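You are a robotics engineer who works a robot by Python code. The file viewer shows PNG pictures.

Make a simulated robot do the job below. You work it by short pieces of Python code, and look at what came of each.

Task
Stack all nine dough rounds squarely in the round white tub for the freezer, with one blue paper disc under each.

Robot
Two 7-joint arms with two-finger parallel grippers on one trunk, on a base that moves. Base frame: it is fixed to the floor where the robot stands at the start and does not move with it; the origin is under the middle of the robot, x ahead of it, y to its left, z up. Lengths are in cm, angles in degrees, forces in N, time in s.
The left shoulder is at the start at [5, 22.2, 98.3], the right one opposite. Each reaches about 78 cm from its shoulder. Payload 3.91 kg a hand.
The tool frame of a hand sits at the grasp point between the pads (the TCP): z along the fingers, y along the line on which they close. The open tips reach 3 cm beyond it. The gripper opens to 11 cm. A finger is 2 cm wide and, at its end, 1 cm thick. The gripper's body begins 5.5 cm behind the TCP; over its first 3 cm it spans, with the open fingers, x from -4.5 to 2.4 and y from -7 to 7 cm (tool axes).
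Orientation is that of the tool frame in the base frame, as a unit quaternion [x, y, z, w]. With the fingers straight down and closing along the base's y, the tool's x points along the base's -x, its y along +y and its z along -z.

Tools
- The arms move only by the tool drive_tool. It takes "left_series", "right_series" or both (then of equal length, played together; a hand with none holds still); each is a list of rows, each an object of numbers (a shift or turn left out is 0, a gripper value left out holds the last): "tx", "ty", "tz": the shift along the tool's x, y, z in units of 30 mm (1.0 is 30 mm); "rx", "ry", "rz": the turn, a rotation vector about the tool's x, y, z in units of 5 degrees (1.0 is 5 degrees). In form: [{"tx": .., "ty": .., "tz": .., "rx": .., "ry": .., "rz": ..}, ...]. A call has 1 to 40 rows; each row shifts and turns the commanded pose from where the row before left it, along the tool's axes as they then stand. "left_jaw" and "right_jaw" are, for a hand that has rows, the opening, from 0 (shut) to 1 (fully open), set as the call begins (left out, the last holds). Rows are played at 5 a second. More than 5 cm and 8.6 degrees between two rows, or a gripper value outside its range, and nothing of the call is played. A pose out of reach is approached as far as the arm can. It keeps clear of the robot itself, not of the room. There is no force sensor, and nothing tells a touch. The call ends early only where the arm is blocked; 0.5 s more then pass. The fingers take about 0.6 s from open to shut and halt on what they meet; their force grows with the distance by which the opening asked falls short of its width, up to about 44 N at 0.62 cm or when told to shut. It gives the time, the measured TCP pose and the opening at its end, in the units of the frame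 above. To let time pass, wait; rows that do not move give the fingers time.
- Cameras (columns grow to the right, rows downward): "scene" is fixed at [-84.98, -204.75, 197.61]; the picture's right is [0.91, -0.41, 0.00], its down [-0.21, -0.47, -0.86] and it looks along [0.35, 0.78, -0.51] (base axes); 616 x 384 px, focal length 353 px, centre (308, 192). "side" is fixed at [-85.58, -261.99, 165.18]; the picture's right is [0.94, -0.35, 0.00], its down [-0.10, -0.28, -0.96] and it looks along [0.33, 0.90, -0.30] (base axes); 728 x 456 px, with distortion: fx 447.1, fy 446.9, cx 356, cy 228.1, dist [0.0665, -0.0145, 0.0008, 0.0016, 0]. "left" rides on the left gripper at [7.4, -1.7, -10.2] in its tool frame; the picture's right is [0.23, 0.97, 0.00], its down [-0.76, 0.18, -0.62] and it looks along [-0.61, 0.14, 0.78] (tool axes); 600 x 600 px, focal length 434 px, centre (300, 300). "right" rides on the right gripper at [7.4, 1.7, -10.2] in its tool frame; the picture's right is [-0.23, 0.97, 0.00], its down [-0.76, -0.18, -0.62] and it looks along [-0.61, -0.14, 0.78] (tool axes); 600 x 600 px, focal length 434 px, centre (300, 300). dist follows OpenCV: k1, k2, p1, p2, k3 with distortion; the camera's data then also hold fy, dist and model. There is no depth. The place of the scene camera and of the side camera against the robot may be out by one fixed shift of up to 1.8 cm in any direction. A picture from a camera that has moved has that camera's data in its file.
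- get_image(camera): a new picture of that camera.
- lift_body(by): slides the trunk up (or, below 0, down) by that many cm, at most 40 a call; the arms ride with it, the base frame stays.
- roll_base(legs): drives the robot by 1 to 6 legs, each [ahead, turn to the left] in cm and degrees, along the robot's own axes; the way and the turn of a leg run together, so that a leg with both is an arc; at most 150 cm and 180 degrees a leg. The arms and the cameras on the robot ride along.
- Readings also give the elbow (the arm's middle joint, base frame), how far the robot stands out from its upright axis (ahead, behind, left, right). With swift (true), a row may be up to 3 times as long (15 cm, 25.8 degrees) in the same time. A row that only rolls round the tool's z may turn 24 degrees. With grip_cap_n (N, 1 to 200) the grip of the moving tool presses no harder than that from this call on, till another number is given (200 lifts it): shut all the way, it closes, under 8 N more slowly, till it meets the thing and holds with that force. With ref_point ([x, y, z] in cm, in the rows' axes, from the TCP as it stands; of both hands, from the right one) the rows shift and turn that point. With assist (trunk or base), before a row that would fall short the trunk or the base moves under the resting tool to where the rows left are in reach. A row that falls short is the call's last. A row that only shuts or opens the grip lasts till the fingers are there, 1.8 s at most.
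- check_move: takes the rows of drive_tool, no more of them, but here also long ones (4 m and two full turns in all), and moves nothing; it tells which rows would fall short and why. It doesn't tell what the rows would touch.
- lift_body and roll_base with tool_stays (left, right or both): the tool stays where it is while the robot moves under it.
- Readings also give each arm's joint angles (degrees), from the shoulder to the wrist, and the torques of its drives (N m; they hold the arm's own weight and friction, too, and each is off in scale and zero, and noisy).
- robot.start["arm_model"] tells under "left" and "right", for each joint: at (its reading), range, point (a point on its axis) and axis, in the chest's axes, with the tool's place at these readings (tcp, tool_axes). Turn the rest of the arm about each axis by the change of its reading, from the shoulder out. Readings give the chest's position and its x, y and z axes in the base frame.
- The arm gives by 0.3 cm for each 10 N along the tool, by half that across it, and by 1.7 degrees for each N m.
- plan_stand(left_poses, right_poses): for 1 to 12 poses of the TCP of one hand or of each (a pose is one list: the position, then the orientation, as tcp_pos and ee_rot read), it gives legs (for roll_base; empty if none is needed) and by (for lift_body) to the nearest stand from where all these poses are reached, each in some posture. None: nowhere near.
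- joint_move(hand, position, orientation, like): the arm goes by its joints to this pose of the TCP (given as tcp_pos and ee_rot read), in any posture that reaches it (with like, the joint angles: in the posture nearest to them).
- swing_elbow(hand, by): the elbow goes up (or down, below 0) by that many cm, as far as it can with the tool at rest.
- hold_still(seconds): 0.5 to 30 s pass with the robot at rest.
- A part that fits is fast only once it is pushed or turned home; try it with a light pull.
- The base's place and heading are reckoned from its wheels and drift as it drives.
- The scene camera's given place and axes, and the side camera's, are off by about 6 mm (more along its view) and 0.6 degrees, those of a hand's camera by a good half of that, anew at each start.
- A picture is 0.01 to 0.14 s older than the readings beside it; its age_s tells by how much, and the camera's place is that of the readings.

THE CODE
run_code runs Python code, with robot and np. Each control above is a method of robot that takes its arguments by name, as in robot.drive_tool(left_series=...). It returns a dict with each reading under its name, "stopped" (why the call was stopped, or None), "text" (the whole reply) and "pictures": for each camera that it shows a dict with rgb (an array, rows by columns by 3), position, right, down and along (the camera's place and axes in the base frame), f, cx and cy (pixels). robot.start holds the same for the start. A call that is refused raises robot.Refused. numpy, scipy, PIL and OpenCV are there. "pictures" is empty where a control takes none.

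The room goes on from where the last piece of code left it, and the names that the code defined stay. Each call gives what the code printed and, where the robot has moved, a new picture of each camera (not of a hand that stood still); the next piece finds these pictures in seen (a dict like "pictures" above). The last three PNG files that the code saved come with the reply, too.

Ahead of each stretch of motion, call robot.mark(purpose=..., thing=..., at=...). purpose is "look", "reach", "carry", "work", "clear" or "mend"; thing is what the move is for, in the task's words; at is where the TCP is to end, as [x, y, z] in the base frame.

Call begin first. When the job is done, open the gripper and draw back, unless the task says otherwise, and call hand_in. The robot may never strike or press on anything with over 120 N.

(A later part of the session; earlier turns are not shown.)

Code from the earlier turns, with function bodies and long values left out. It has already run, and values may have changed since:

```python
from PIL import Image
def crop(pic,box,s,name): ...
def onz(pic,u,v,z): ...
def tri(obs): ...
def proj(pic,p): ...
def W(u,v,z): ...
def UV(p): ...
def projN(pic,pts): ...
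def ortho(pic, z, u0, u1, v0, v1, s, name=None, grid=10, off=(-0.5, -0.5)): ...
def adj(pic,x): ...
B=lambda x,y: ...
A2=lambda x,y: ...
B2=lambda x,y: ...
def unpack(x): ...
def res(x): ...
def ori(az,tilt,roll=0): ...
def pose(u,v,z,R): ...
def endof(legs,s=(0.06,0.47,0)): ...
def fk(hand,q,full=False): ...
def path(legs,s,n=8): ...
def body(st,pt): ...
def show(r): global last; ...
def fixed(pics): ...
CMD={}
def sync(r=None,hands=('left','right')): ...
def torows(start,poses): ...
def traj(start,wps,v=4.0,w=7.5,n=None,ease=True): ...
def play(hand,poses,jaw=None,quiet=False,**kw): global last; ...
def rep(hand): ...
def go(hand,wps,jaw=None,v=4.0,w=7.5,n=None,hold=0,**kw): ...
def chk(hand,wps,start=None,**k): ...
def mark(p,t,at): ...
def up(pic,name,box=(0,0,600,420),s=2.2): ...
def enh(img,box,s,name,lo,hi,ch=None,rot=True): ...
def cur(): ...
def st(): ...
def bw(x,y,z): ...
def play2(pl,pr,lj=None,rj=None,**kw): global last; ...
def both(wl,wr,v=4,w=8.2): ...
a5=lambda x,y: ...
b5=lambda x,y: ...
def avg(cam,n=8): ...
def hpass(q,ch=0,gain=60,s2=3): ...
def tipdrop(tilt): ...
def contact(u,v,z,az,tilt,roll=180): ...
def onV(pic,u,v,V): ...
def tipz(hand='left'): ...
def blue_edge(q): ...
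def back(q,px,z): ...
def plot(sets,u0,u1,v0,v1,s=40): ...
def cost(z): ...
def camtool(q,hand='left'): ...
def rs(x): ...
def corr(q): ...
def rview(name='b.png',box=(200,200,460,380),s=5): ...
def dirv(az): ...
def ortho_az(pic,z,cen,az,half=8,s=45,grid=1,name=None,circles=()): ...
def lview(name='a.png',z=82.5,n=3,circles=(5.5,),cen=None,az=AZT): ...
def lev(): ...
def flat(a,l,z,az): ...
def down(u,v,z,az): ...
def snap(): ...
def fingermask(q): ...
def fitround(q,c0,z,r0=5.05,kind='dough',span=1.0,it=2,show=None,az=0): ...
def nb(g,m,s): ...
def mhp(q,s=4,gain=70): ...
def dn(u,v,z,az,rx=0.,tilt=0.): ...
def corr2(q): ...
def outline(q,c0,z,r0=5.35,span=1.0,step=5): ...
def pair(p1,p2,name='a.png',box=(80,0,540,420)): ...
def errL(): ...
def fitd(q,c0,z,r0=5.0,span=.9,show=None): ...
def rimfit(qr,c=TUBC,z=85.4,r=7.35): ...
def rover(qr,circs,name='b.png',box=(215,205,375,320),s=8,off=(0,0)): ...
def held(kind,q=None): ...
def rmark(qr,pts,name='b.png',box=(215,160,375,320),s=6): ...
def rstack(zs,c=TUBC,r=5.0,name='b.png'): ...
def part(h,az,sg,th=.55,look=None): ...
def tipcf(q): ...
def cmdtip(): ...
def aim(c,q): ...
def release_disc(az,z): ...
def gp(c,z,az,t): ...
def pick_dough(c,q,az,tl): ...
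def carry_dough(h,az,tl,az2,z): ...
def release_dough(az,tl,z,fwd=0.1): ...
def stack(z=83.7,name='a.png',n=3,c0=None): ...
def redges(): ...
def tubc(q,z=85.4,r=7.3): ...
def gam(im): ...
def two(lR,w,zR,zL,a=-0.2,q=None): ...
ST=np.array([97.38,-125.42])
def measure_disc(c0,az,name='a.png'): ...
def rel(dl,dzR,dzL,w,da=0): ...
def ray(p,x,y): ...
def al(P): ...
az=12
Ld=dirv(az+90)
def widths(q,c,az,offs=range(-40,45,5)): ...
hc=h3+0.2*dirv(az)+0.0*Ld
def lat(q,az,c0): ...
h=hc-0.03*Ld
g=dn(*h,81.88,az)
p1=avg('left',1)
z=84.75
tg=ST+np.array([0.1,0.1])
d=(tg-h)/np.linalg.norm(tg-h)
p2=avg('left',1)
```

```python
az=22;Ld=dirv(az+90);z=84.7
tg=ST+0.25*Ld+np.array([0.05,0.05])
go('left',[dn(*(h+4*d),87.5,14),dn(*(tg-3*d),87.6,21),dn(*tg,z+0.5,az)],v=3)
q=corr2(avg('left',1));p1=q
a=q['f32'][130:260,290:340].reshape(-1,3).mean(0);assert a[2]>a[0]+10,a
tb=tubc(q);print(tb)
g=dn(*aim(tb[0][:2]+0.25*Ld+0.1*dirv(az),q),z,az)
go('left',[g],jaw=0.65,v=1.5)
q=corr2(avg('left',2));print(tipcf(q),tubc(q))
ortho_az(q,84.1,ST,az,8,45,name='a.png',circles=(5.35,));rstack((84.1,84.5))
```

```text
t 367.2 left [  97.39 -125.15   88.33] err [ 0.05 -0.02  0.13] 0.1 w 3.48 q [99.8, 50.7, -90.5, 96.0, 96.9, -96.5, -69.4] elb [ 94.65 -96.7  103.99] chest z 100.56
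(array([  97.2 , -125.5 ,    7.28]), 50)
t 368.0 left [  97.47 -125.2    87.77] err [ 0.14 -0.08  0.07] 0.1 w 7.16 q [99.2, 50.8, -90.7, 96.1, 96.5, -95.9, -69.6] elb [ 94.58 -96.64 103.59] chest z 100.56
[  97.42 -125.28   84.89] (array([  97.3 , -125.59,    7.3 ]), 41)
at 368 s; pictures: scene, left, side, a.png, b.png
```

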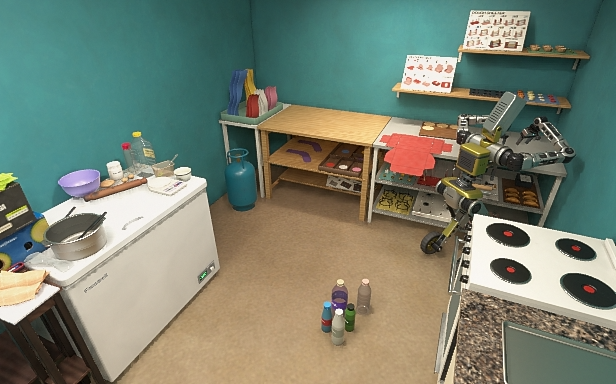

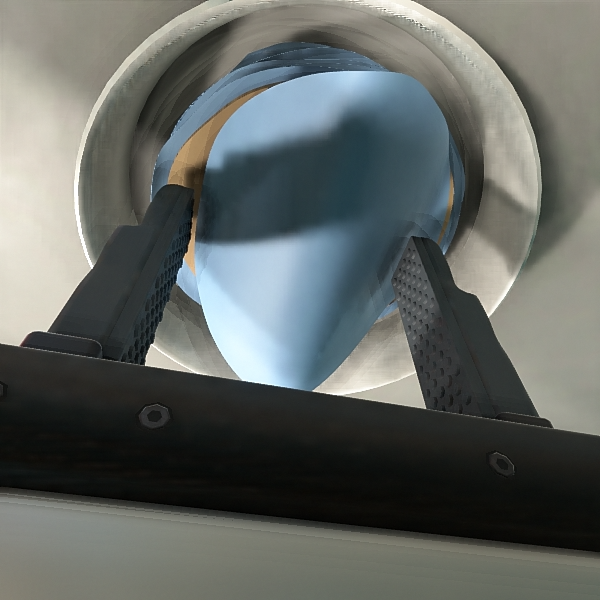

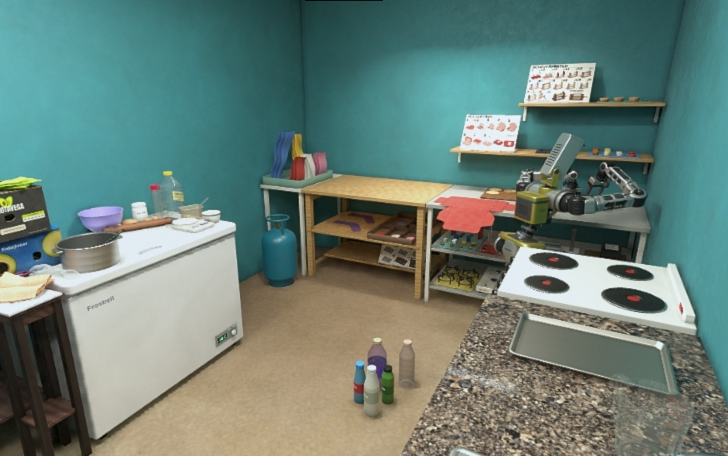

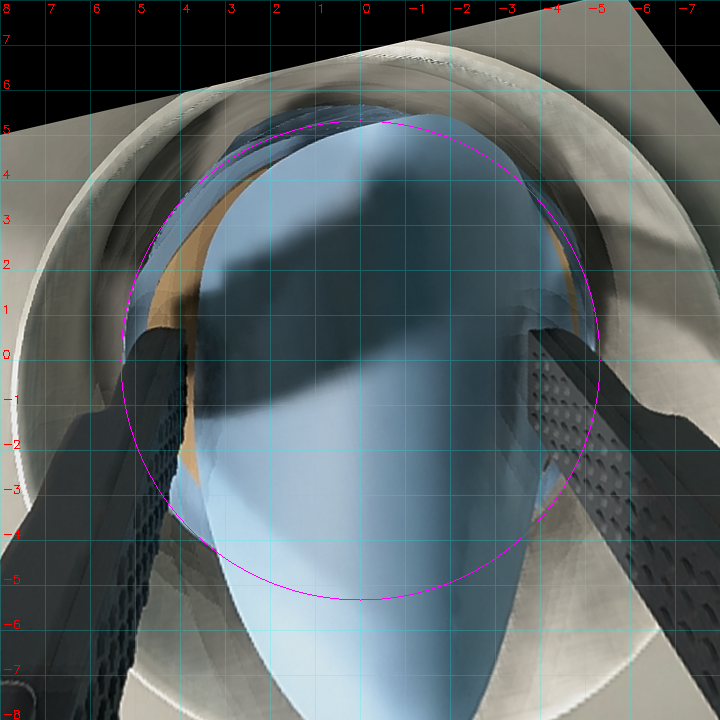

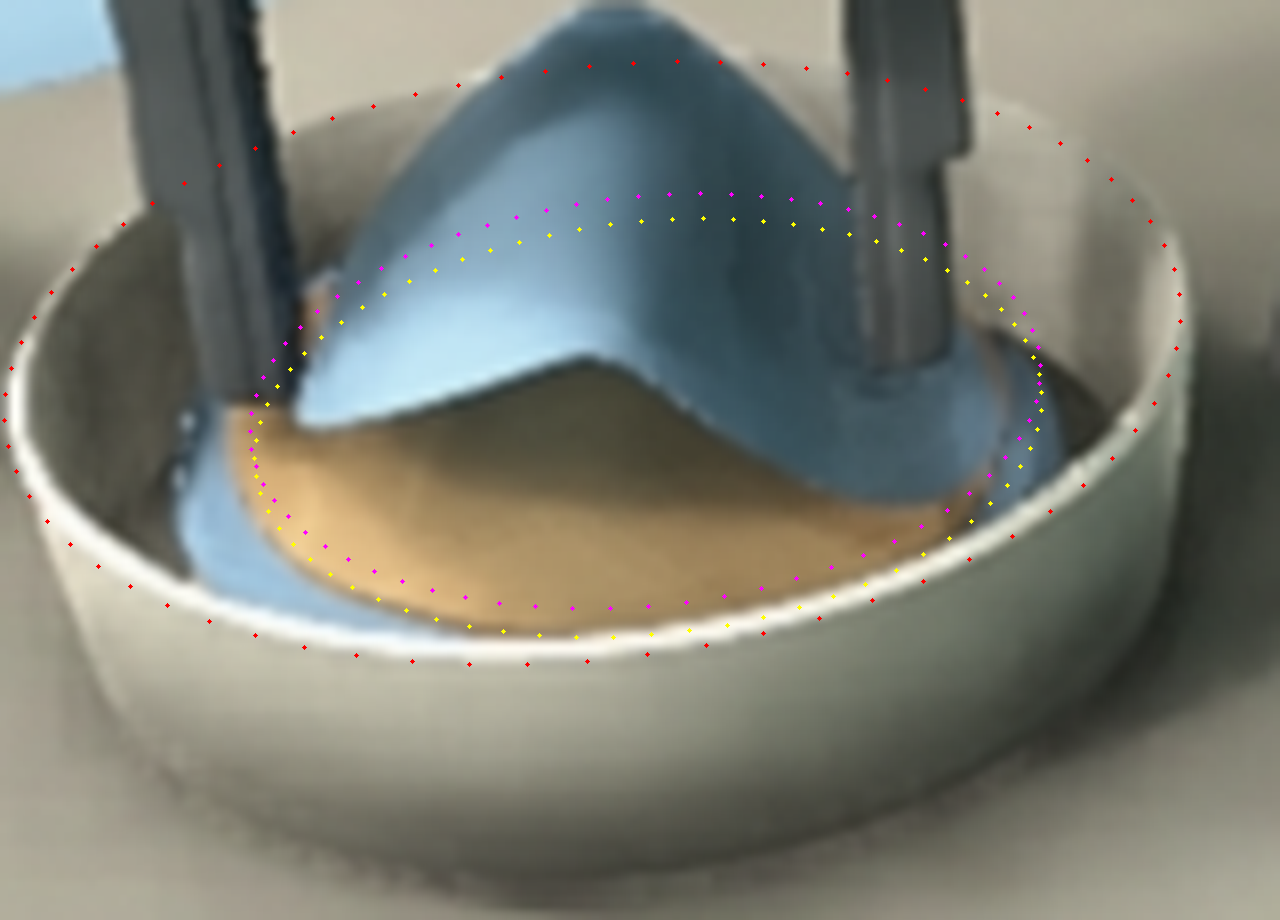

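```python
g=(g[0]+W(*(-0.1*Ld),-0.15)-W(0,0,0),g[1])
go('left',[g],jaw=0.98,n=1)
q=corr2(avg('left',3));print(tipcf(q),tubc(q))
print(fitround(q,ST,84.2,5.35,'blue',span=.9)[:3])
ortho_az(q,84.2,ST,az,8,45,name='a.png',circles=(5.35,));rstack((84.1,84.5))
```

```text
t 368.8 left [  97.62 -125.26   87.62] err [ 0.25 -0.05  0.07] 0.1 w 10.75 q [99.0, 50.7, -90.7, 95.9, 96.3, -95.8, -69.6] elb [ 95.08 -96.8  103.54] chest z 100.56
[  97.29 -125.36   84.62] (array([  97.18, -125.55,    7.23]), 41)
(array([  97.49, -125.68]), np.float64(5.55905702102745), 64)
at 369 s; pictures: scene, left, side, a.png, b.png
```

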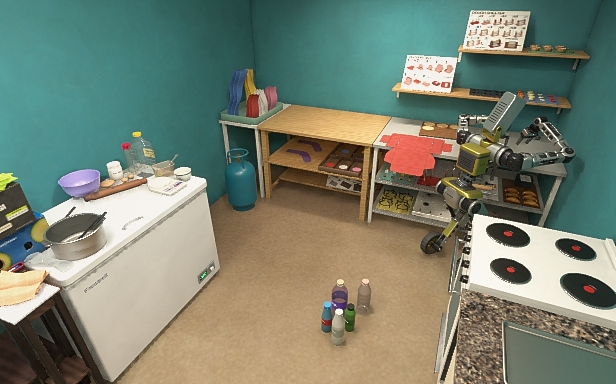

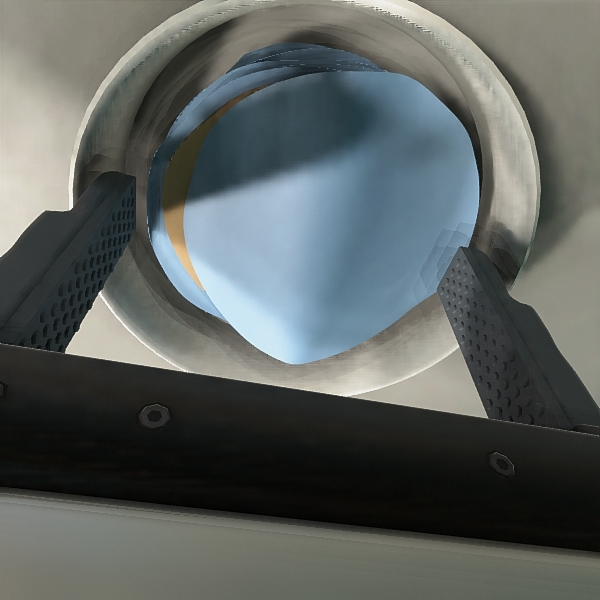

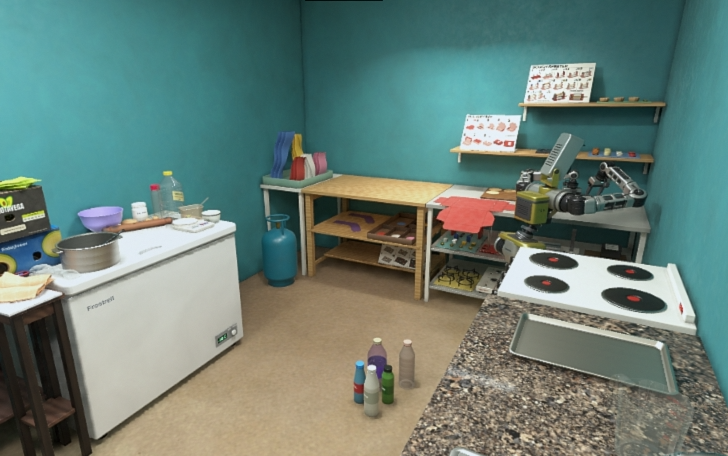

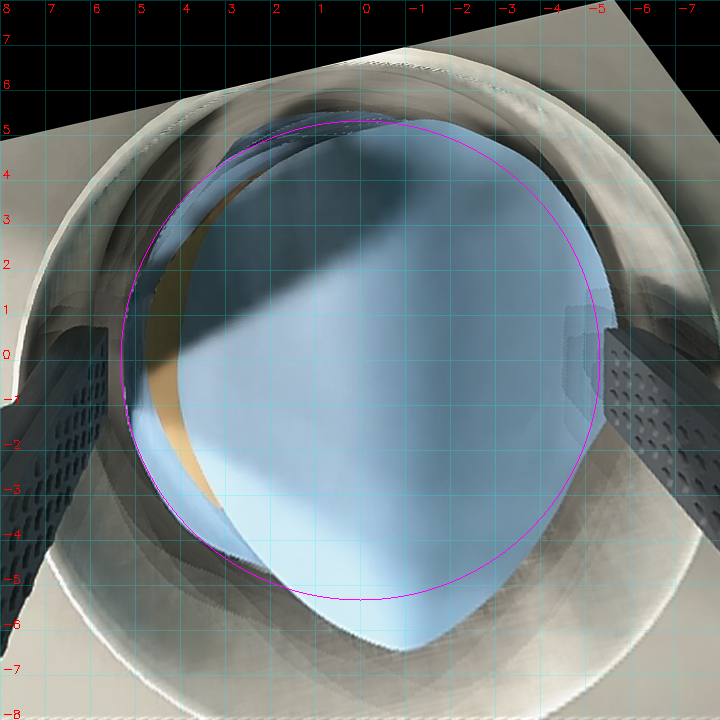

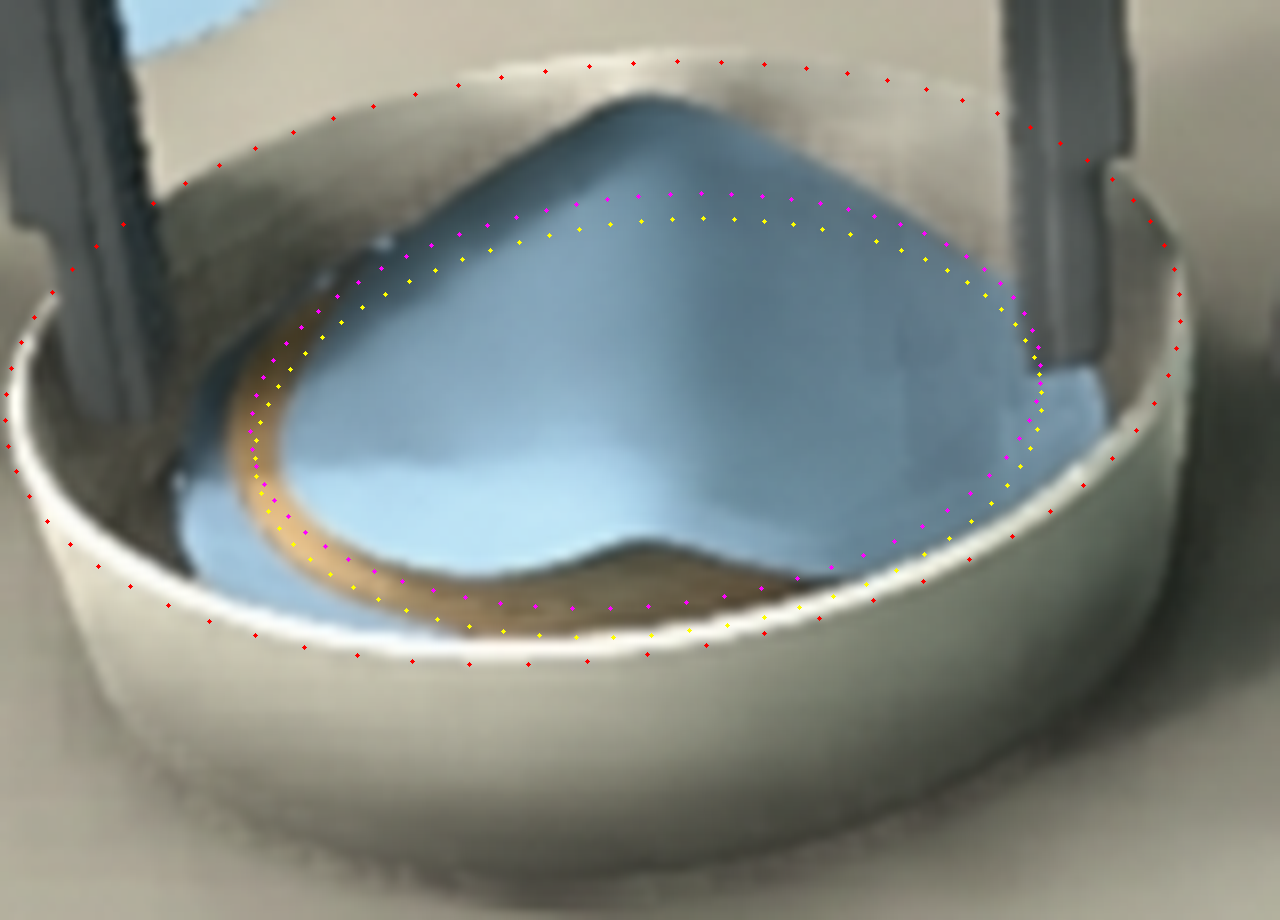

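```python
Ad=dirv(az);tb=tubc(q)[0][:2];e=(tipcf(q)-cmdtip())[:2];print(e)
p0=ST-0.85*Ld-0.1*Ad-e; p1_=ST-0.05*Ld-0.2*Ad-e
mark('work','blue paper disc',dn(*p1_,84.1,az)[0])
go('left',[dn(*(p0+0.8*Ld),86.6,az)],quiet=True)
go('left',[dn(*p0,86.5,az),dn(*p0,84.1,az)],jaw=0.14,n=5)
qa=corr2(avg('left',2));print(tipcf(qa))
go('left',[dn(*p1_,84.1,az)],n=3)
qb=corr2(avg('left',2));print(tipcf(qb),tubc(qb))
Image.fromarray(np.hstack([ortho_az(x,84.1,ST,22,8,45,circles=(5.35,)) for x in (qa,qb)])).save('a.png')
rstack((84.1,84.5))
```

```text
[-0.08 -0.15]
t 370.8 left [  97.62 -126.21   87.35] err [-0.06 -0.12  0.25] 0.3 w 1.52 q [97.9, 49.0, -90.0, 94.0, 95.6, -95.7, -69.9] elb [ 94.9  -97.49 103.22] chest z 100.56
[  97.57 -126.17   84.44]
t 371.7 left [  97.4  -125.42   87.25] err [ 0.1  -0.02  0.15] 0.1 w 1.52 q [97.9, 50.6, -89.8, 96.1, 95.7, -95.8, -69.3] elb [ 94.95 -97.16 103.27] chest z 100.56
[  97.2  -125.41   84.3 ] (array([  97.19, -125.49,    7.24]), 60)
at 372 s; pictures: scene, left, side, a.png, b.png
```

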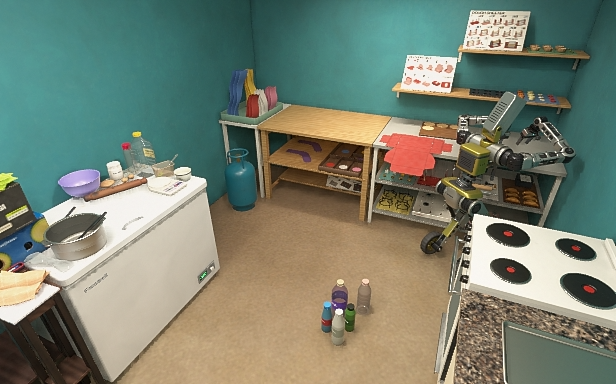

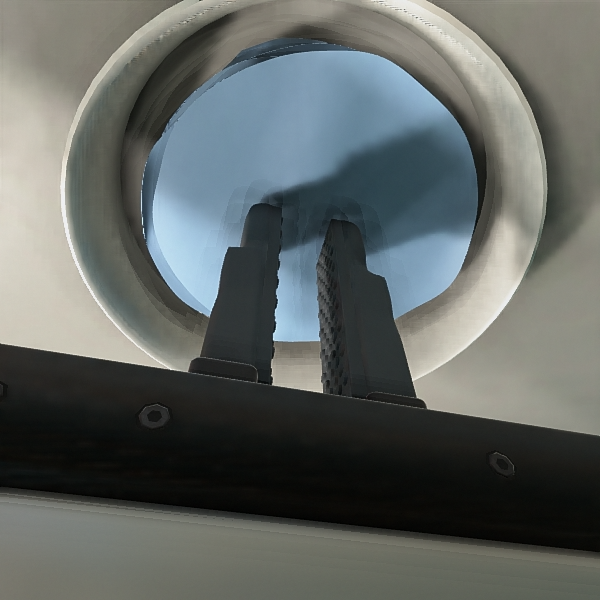

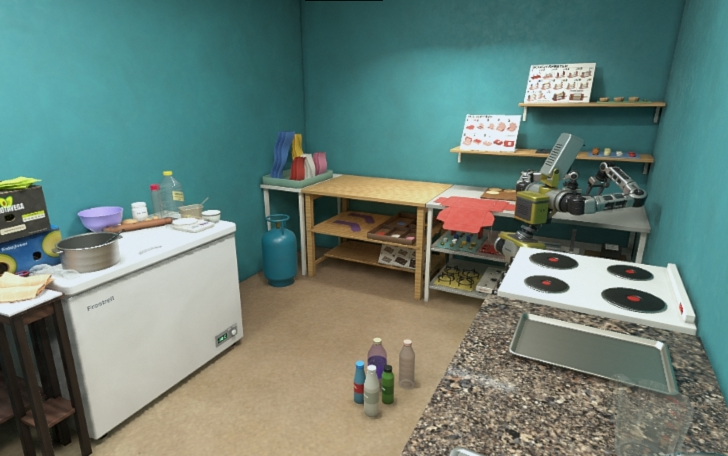

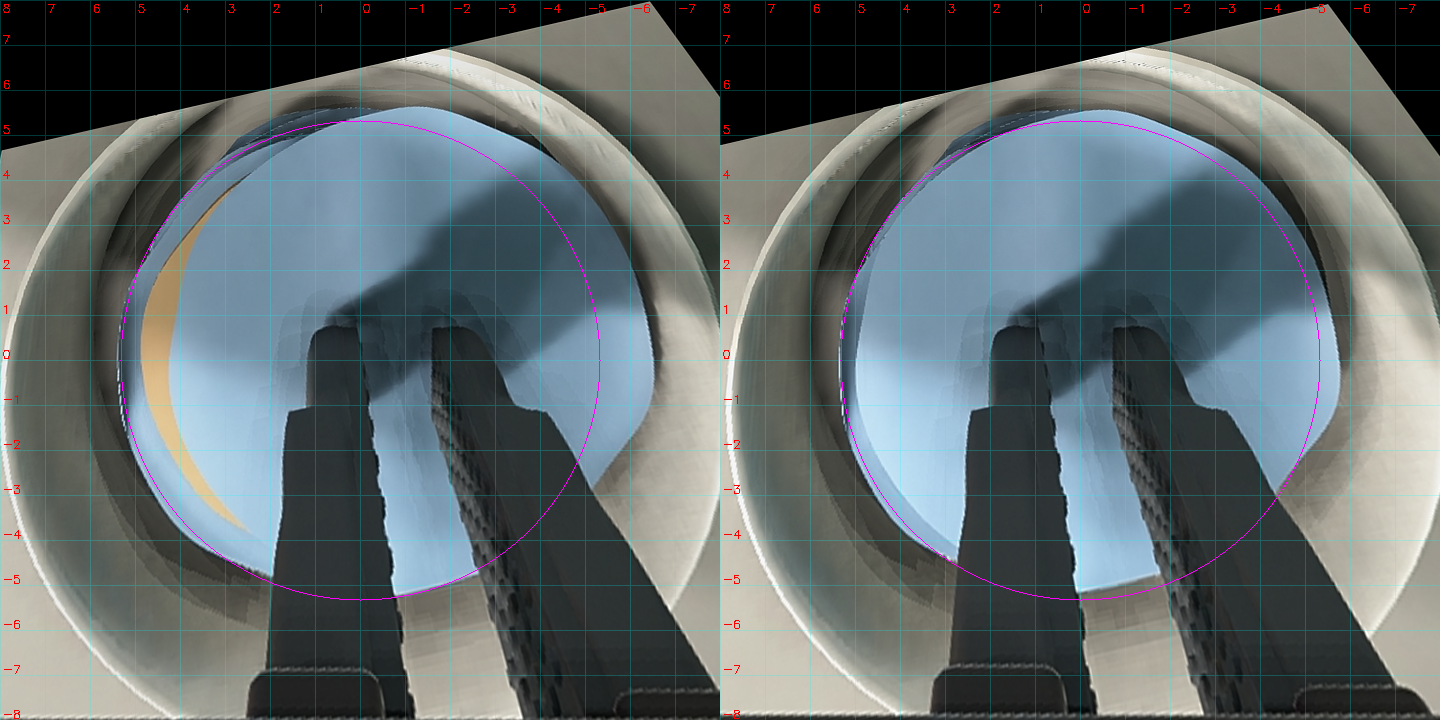

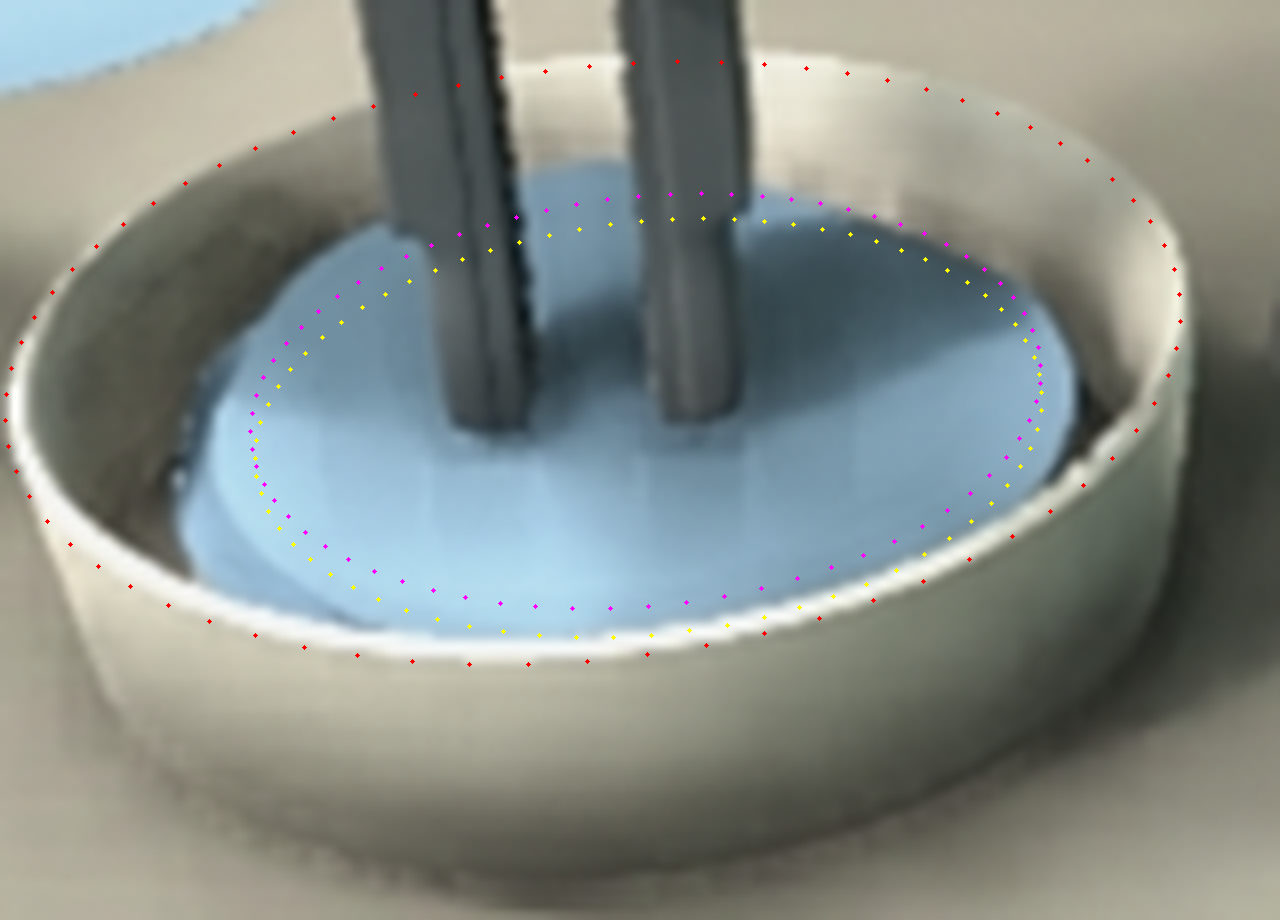

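```python
p2_=p1_+0.36*Ld-0.25*Ad
go('left',[dn(*p2_,84.1,az)],n=2,quiet=True)
c0=np.array([124.0,-69.0]);az6,tl=27,27
mark('reach','dough round',gp(c0,83.2,az6,tl)[0])
go('left',[dn(*p2_,87.0,az)],quiet=True)
q=corr2(avg('left',2));print(tubc(q));ortho_az(q,84.2,ST,22,8,45,circles=(5.35,),name='c.png');rstack((84.1,84.5))
hv=gp(c0,86.3,az6,tl)
wps=[gp(p2_+np.array([3,6]),88.8,23,3),gp(c0-np.array([3,6]),88.4,az6,tl-3),hv]
chk('left',wps+[gp(c0,83.2,az6,tl)])
go('left',wps,jaw=1.0)
q=corr2(avg('left',2));c,r_,n,_=fitround(q,c0,83.5,span=1.2,show='a.png',az=az6);print(c,r_,n)
```

```text
(array([  97.34, -125.53,    7.29]), 66)
every row is in reach
t 377.0 left [123.49 -69.28  89.41] err [ 0.07  0.02 -0.02] 0.3 w 11.01 q [96.0, 85.6, -77.4, 33.4, 67.0, -74.8, -163.6] elb [ 88.61 -80.27 101.93] chest z 100.84
[123.93 -69.17] 4.945684209725399 90
at 377 s; pictures: scene, left, side, c.png, b.png, a.png
```

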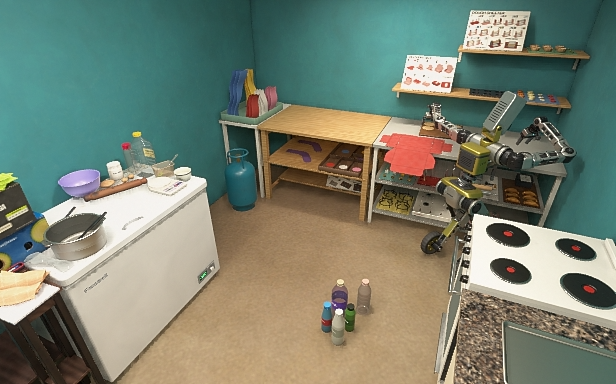

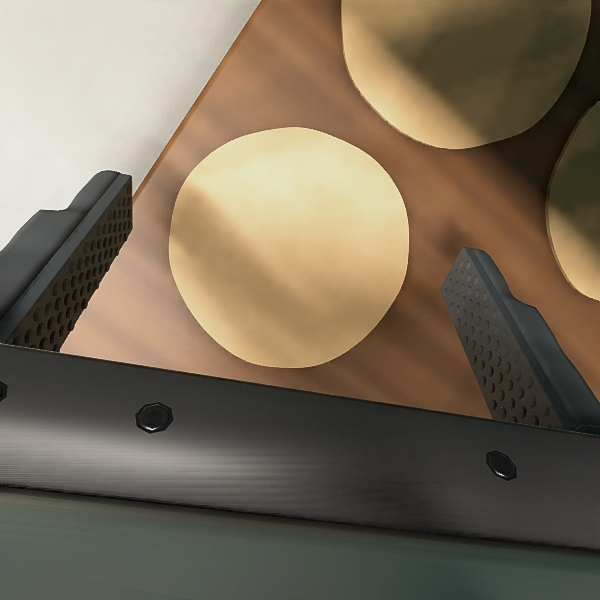

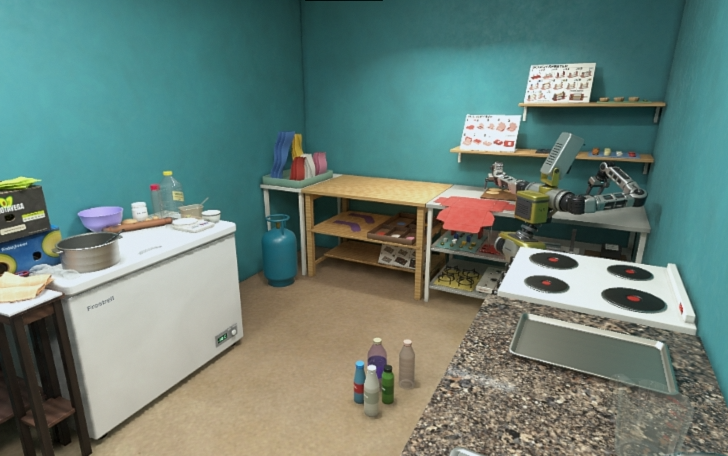

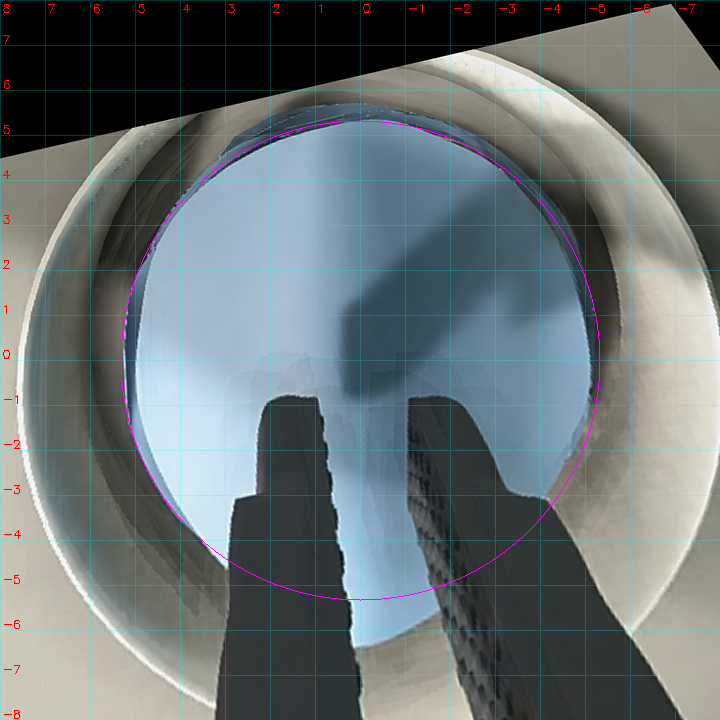

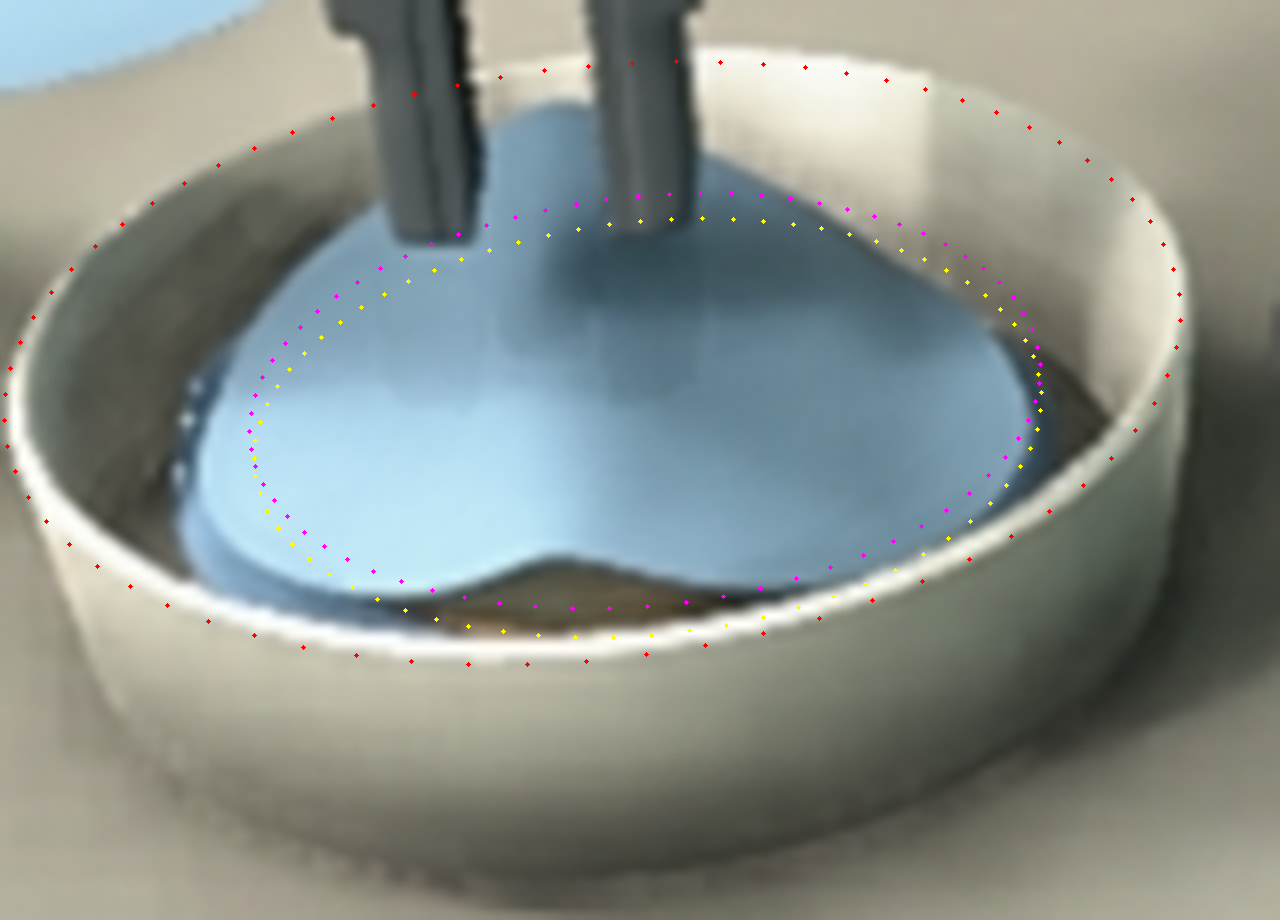

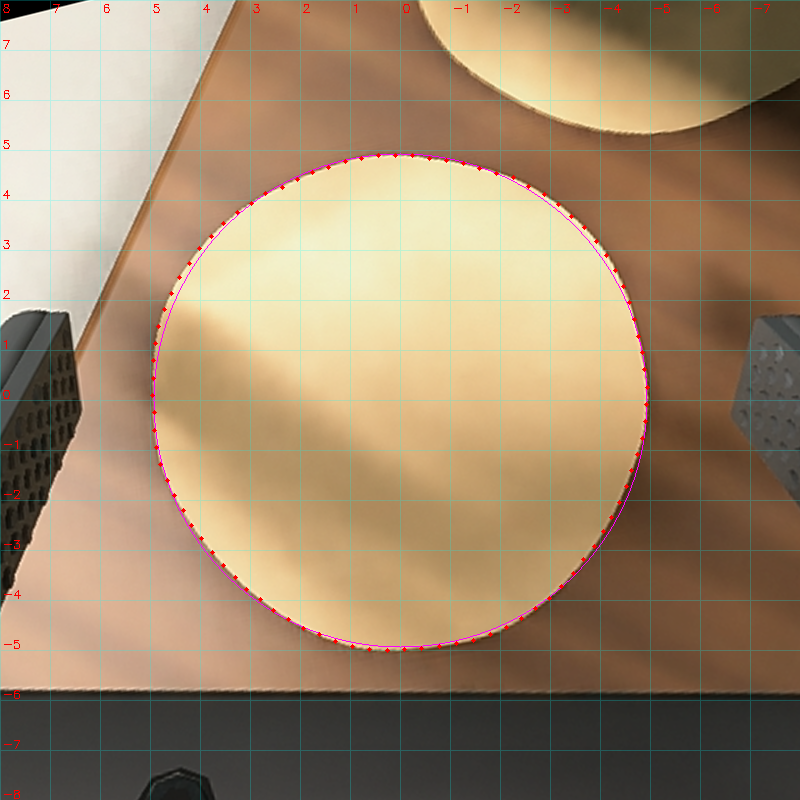

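```python
h=pick_dough(c,q,az6,tl)
a=avg('left',1)['f32'];print(a[150:260,290:330].reshape(-1,3).mean(0))
```

```text
t 377.7 left [123.35 -69.41  86.49] err [-0.04  0.05  0.16] 0.2 w 11.01 q [89.1, 87.8, -80.6, 36.8, 74.4, -69.6, -160.3] elb [ 87.51 -79.4  101.  ] chest z 100.83
lev -0.07
t 380.0 left [123.34 -69.38  86.49] err [-0.05  0.08  0.16] 0.3 w 1.92 q [89.2, 87.6, -80.5, 36.4, 74.3, -69.9, -160.6] elb [ 87.91 -79.54 101.3 ] chest z 100.81
[181.18 145.46  98.32]
at 380 s; pictures: scene, left, side, a.png
```

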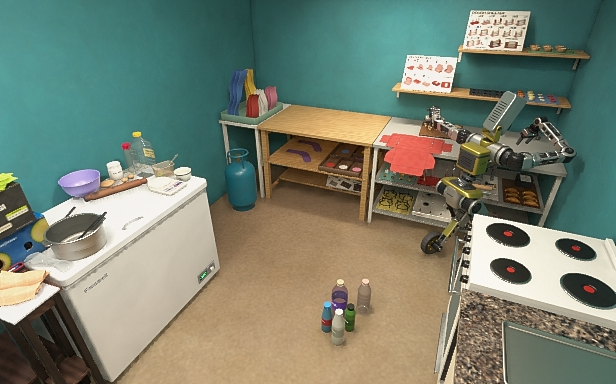

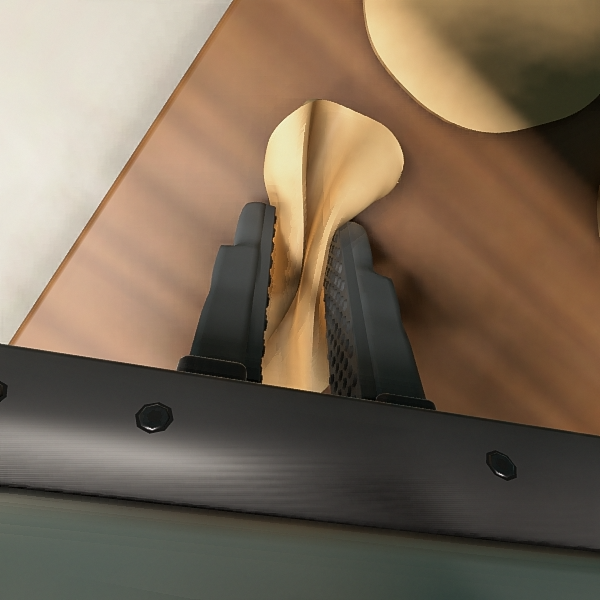

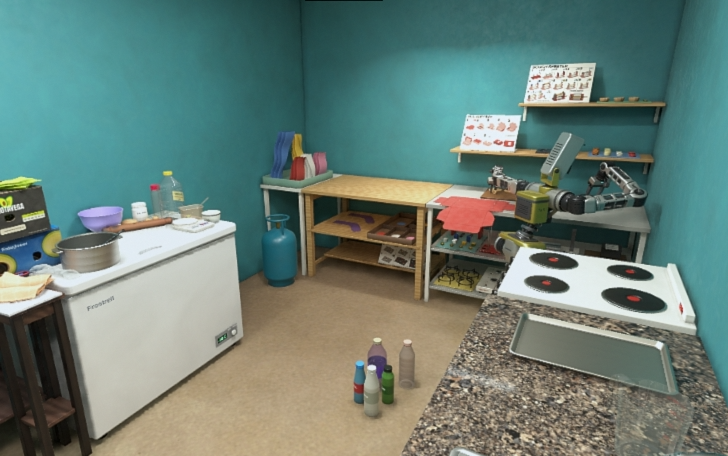

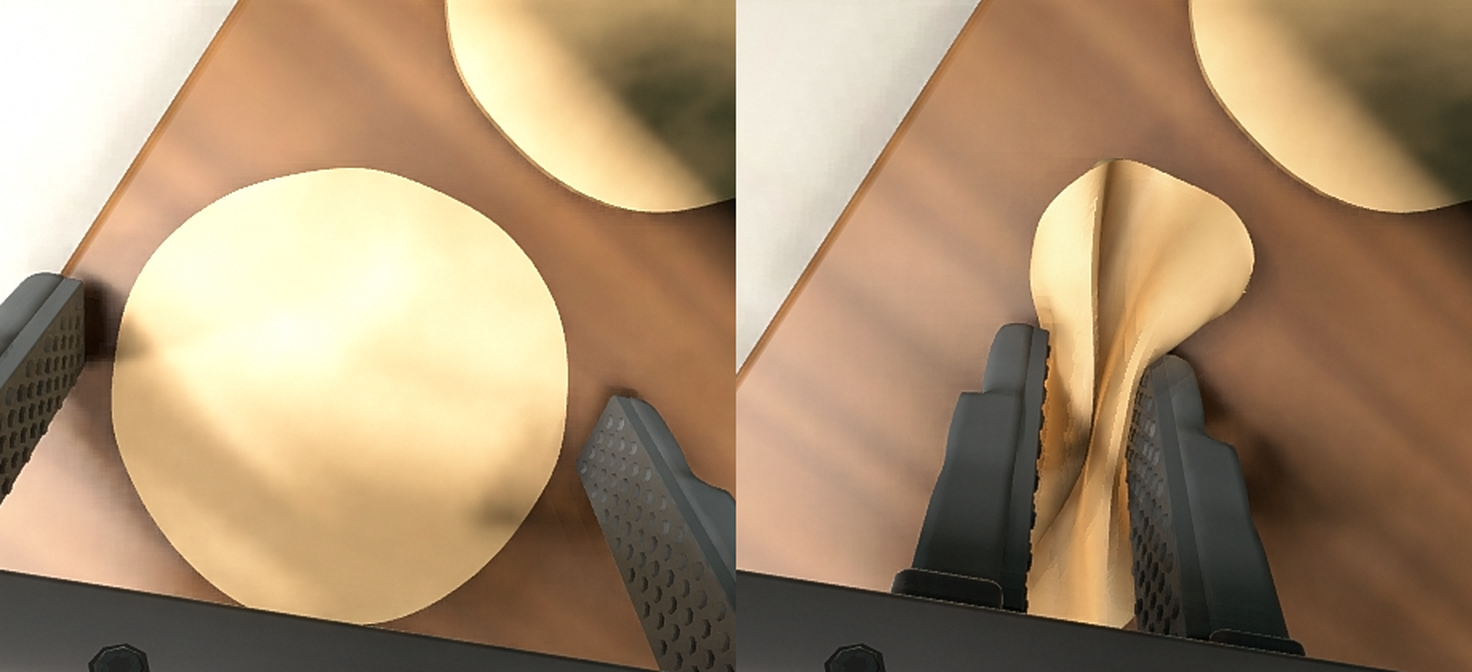

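```python
tg=ST+np.array([-.05,.05]);d=(tg-h)/np.linalg.norm(tg-h)
mark('carry','dough round',gp(tg,87.3,24,tl)[0])
go('left',[gp(h,85,az6,tl),gp(h+2*d,87,az6,tl)],v=2)
q=corr2(avg('left',4))
Image.fromarray(q['rgb'][60:420,170:470]).resize((900,1080),Image.LANCZOS).save('a.png')
qr=avg('right',6);x,y=projN(qr,CMD['left'][0][None]);print(x,y)
Image.fromarray(qr['rgb']).rotate(180).save('b.png')
```

```text
t 381.1 left [122.46 -71.31  90.15] err [-0.07 -0.04  0.02] 0.2 w 1.91 q [93.4, 90.3, -76.2, 46.2, 66.8, -77.9, -155.5] elb [ 86.78 -78.38 101.51] chest z 100.76
[500.47] [402.06]
at 381 s; pictures: scene, left, side, a.png, b.png
```

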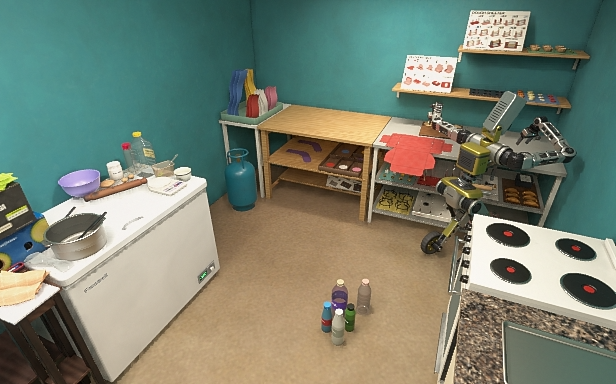

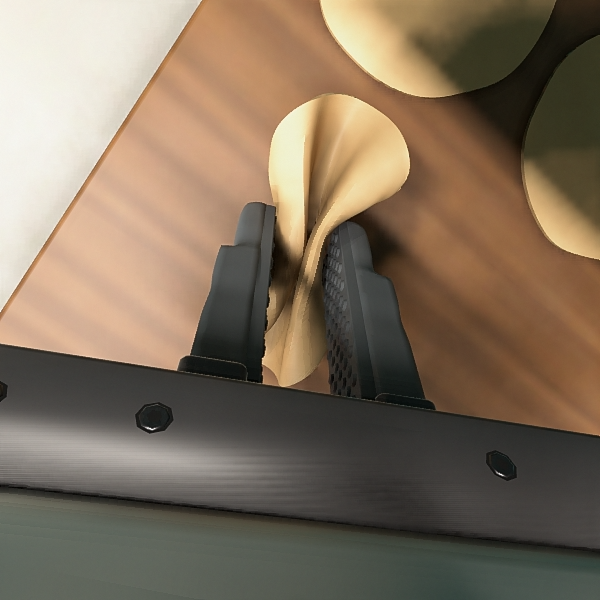

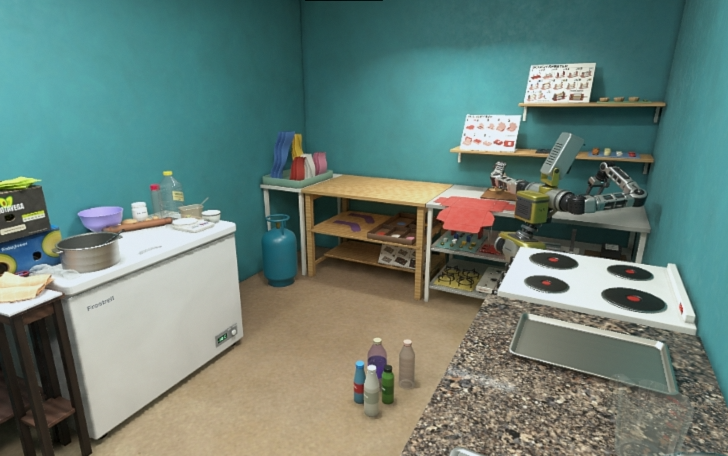

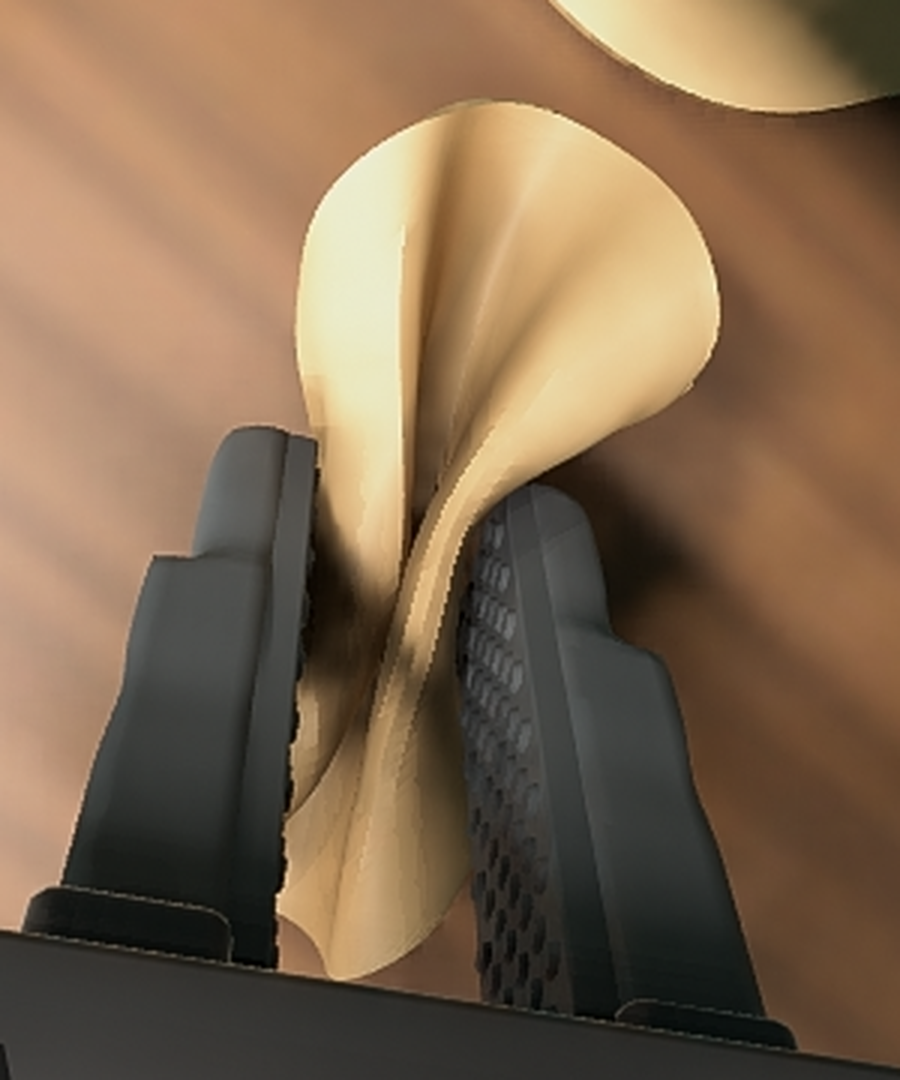

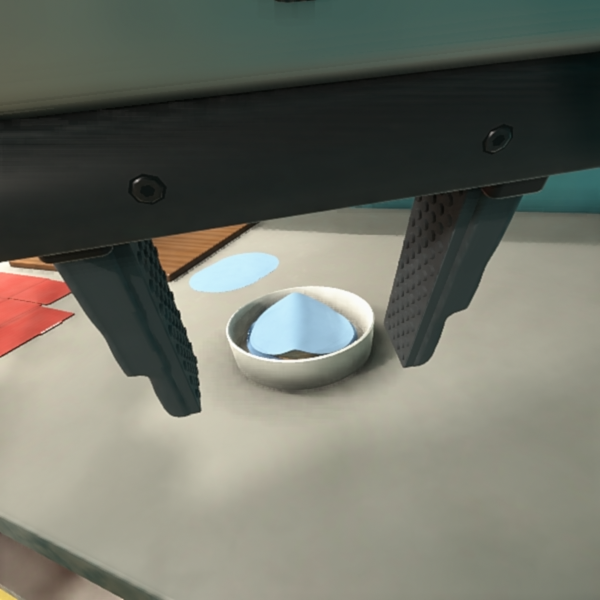

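```python
c0=np.array([116.0,-81.0])
mark('mend','dough round',gp(c0,85.8,24,tl)[0])
go('left',[gp(c0+np.array([2,3]),86.8,25,tl),gp(c0,85.8,24,tl)],v=3,quiet=True)
p1=avg('left',1)
go('left',[gp(c0,85.8,24,tl)],jaw=1.0,n=1)
q=corr2(avg('left',2));c,r_,n,_=fitround(q,c0,83.5,span=1.8,it=3,show='a.png',az=24);print(c,r_,n)
```

```text
t 383.7 left [115.35 -81.18  89.16] err [-0.05  0.09  0.23] 0.5 w 11.01 q [89.5, 103.9, -79.4, 87.6, 69.0, -83.1, -129.9] elb [ 81.53 -73.9  101.16] chest z 100.61
[115.79 -81.12] 4.9809994370796415 48
at 384 s; pictures: scene, left, side, a.png
```

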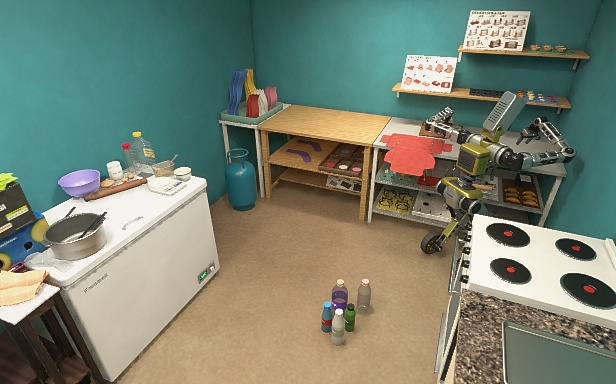

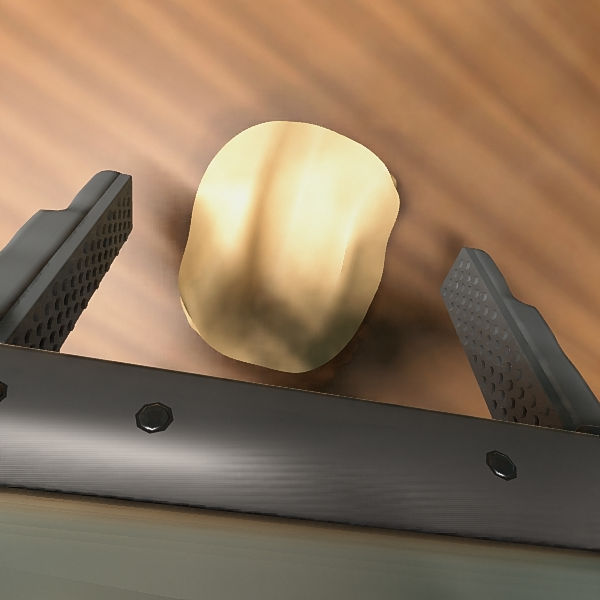

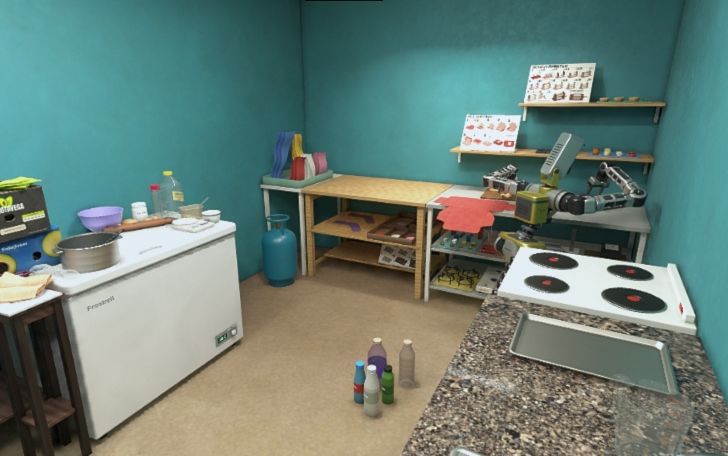

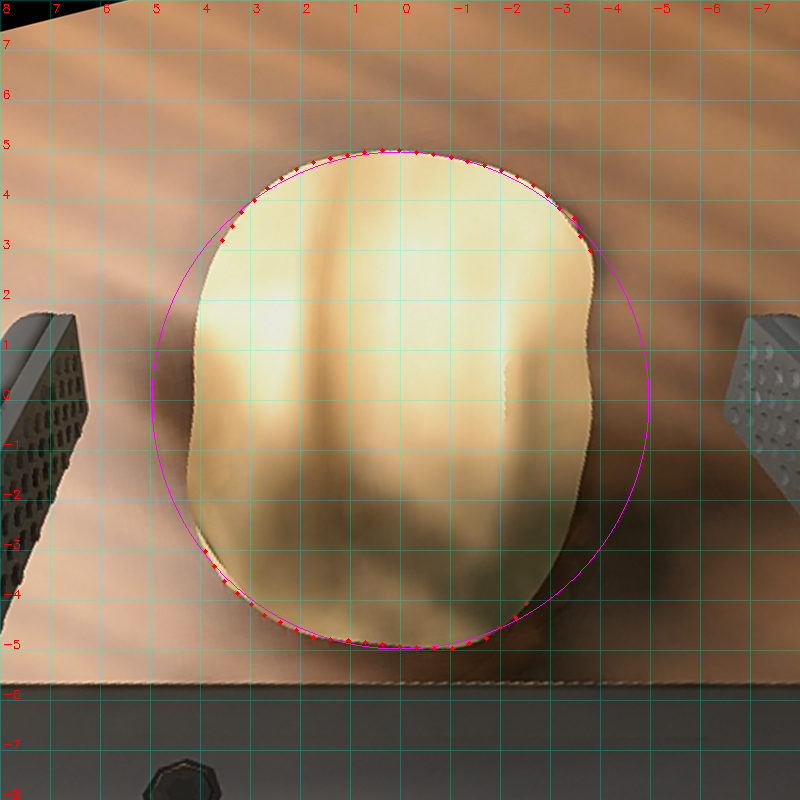

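```python
qa=corr2(avg('left',8))
last=robot.hold_still(seconds=2.5)
q=corr2(avg('left',8))
def big(q,box=(150,90,440,400),s=3):
    f=q['f32'][box[1]:box[3],box[0]:box[2]];g=np.clip((f/255)**1.25*255,0,255).astype('u1')
    return np.array(Image.fromarray(g).resize((int(g.shape[1]*s),int(g.shape[0]*s)),Image.LANCZOS))
Image.fromarray(np.hstack([big(qa),big(q)])).save('a.png')
qr=avg('right',8);x,y=projN(qr,W(*c,84)[None]);print(x,y)
x=int(x[0]);y=int(y[0])
Image.fromarray(qr['rgb'][y-45:y+45,x-60:x+60]).rotate(180).resize((1200,900),Image.LANCZOS).save('b.png')
```

```text
[480.53] [357.03]
at 386 s; pictures: scene, side, a.png, b.png
```

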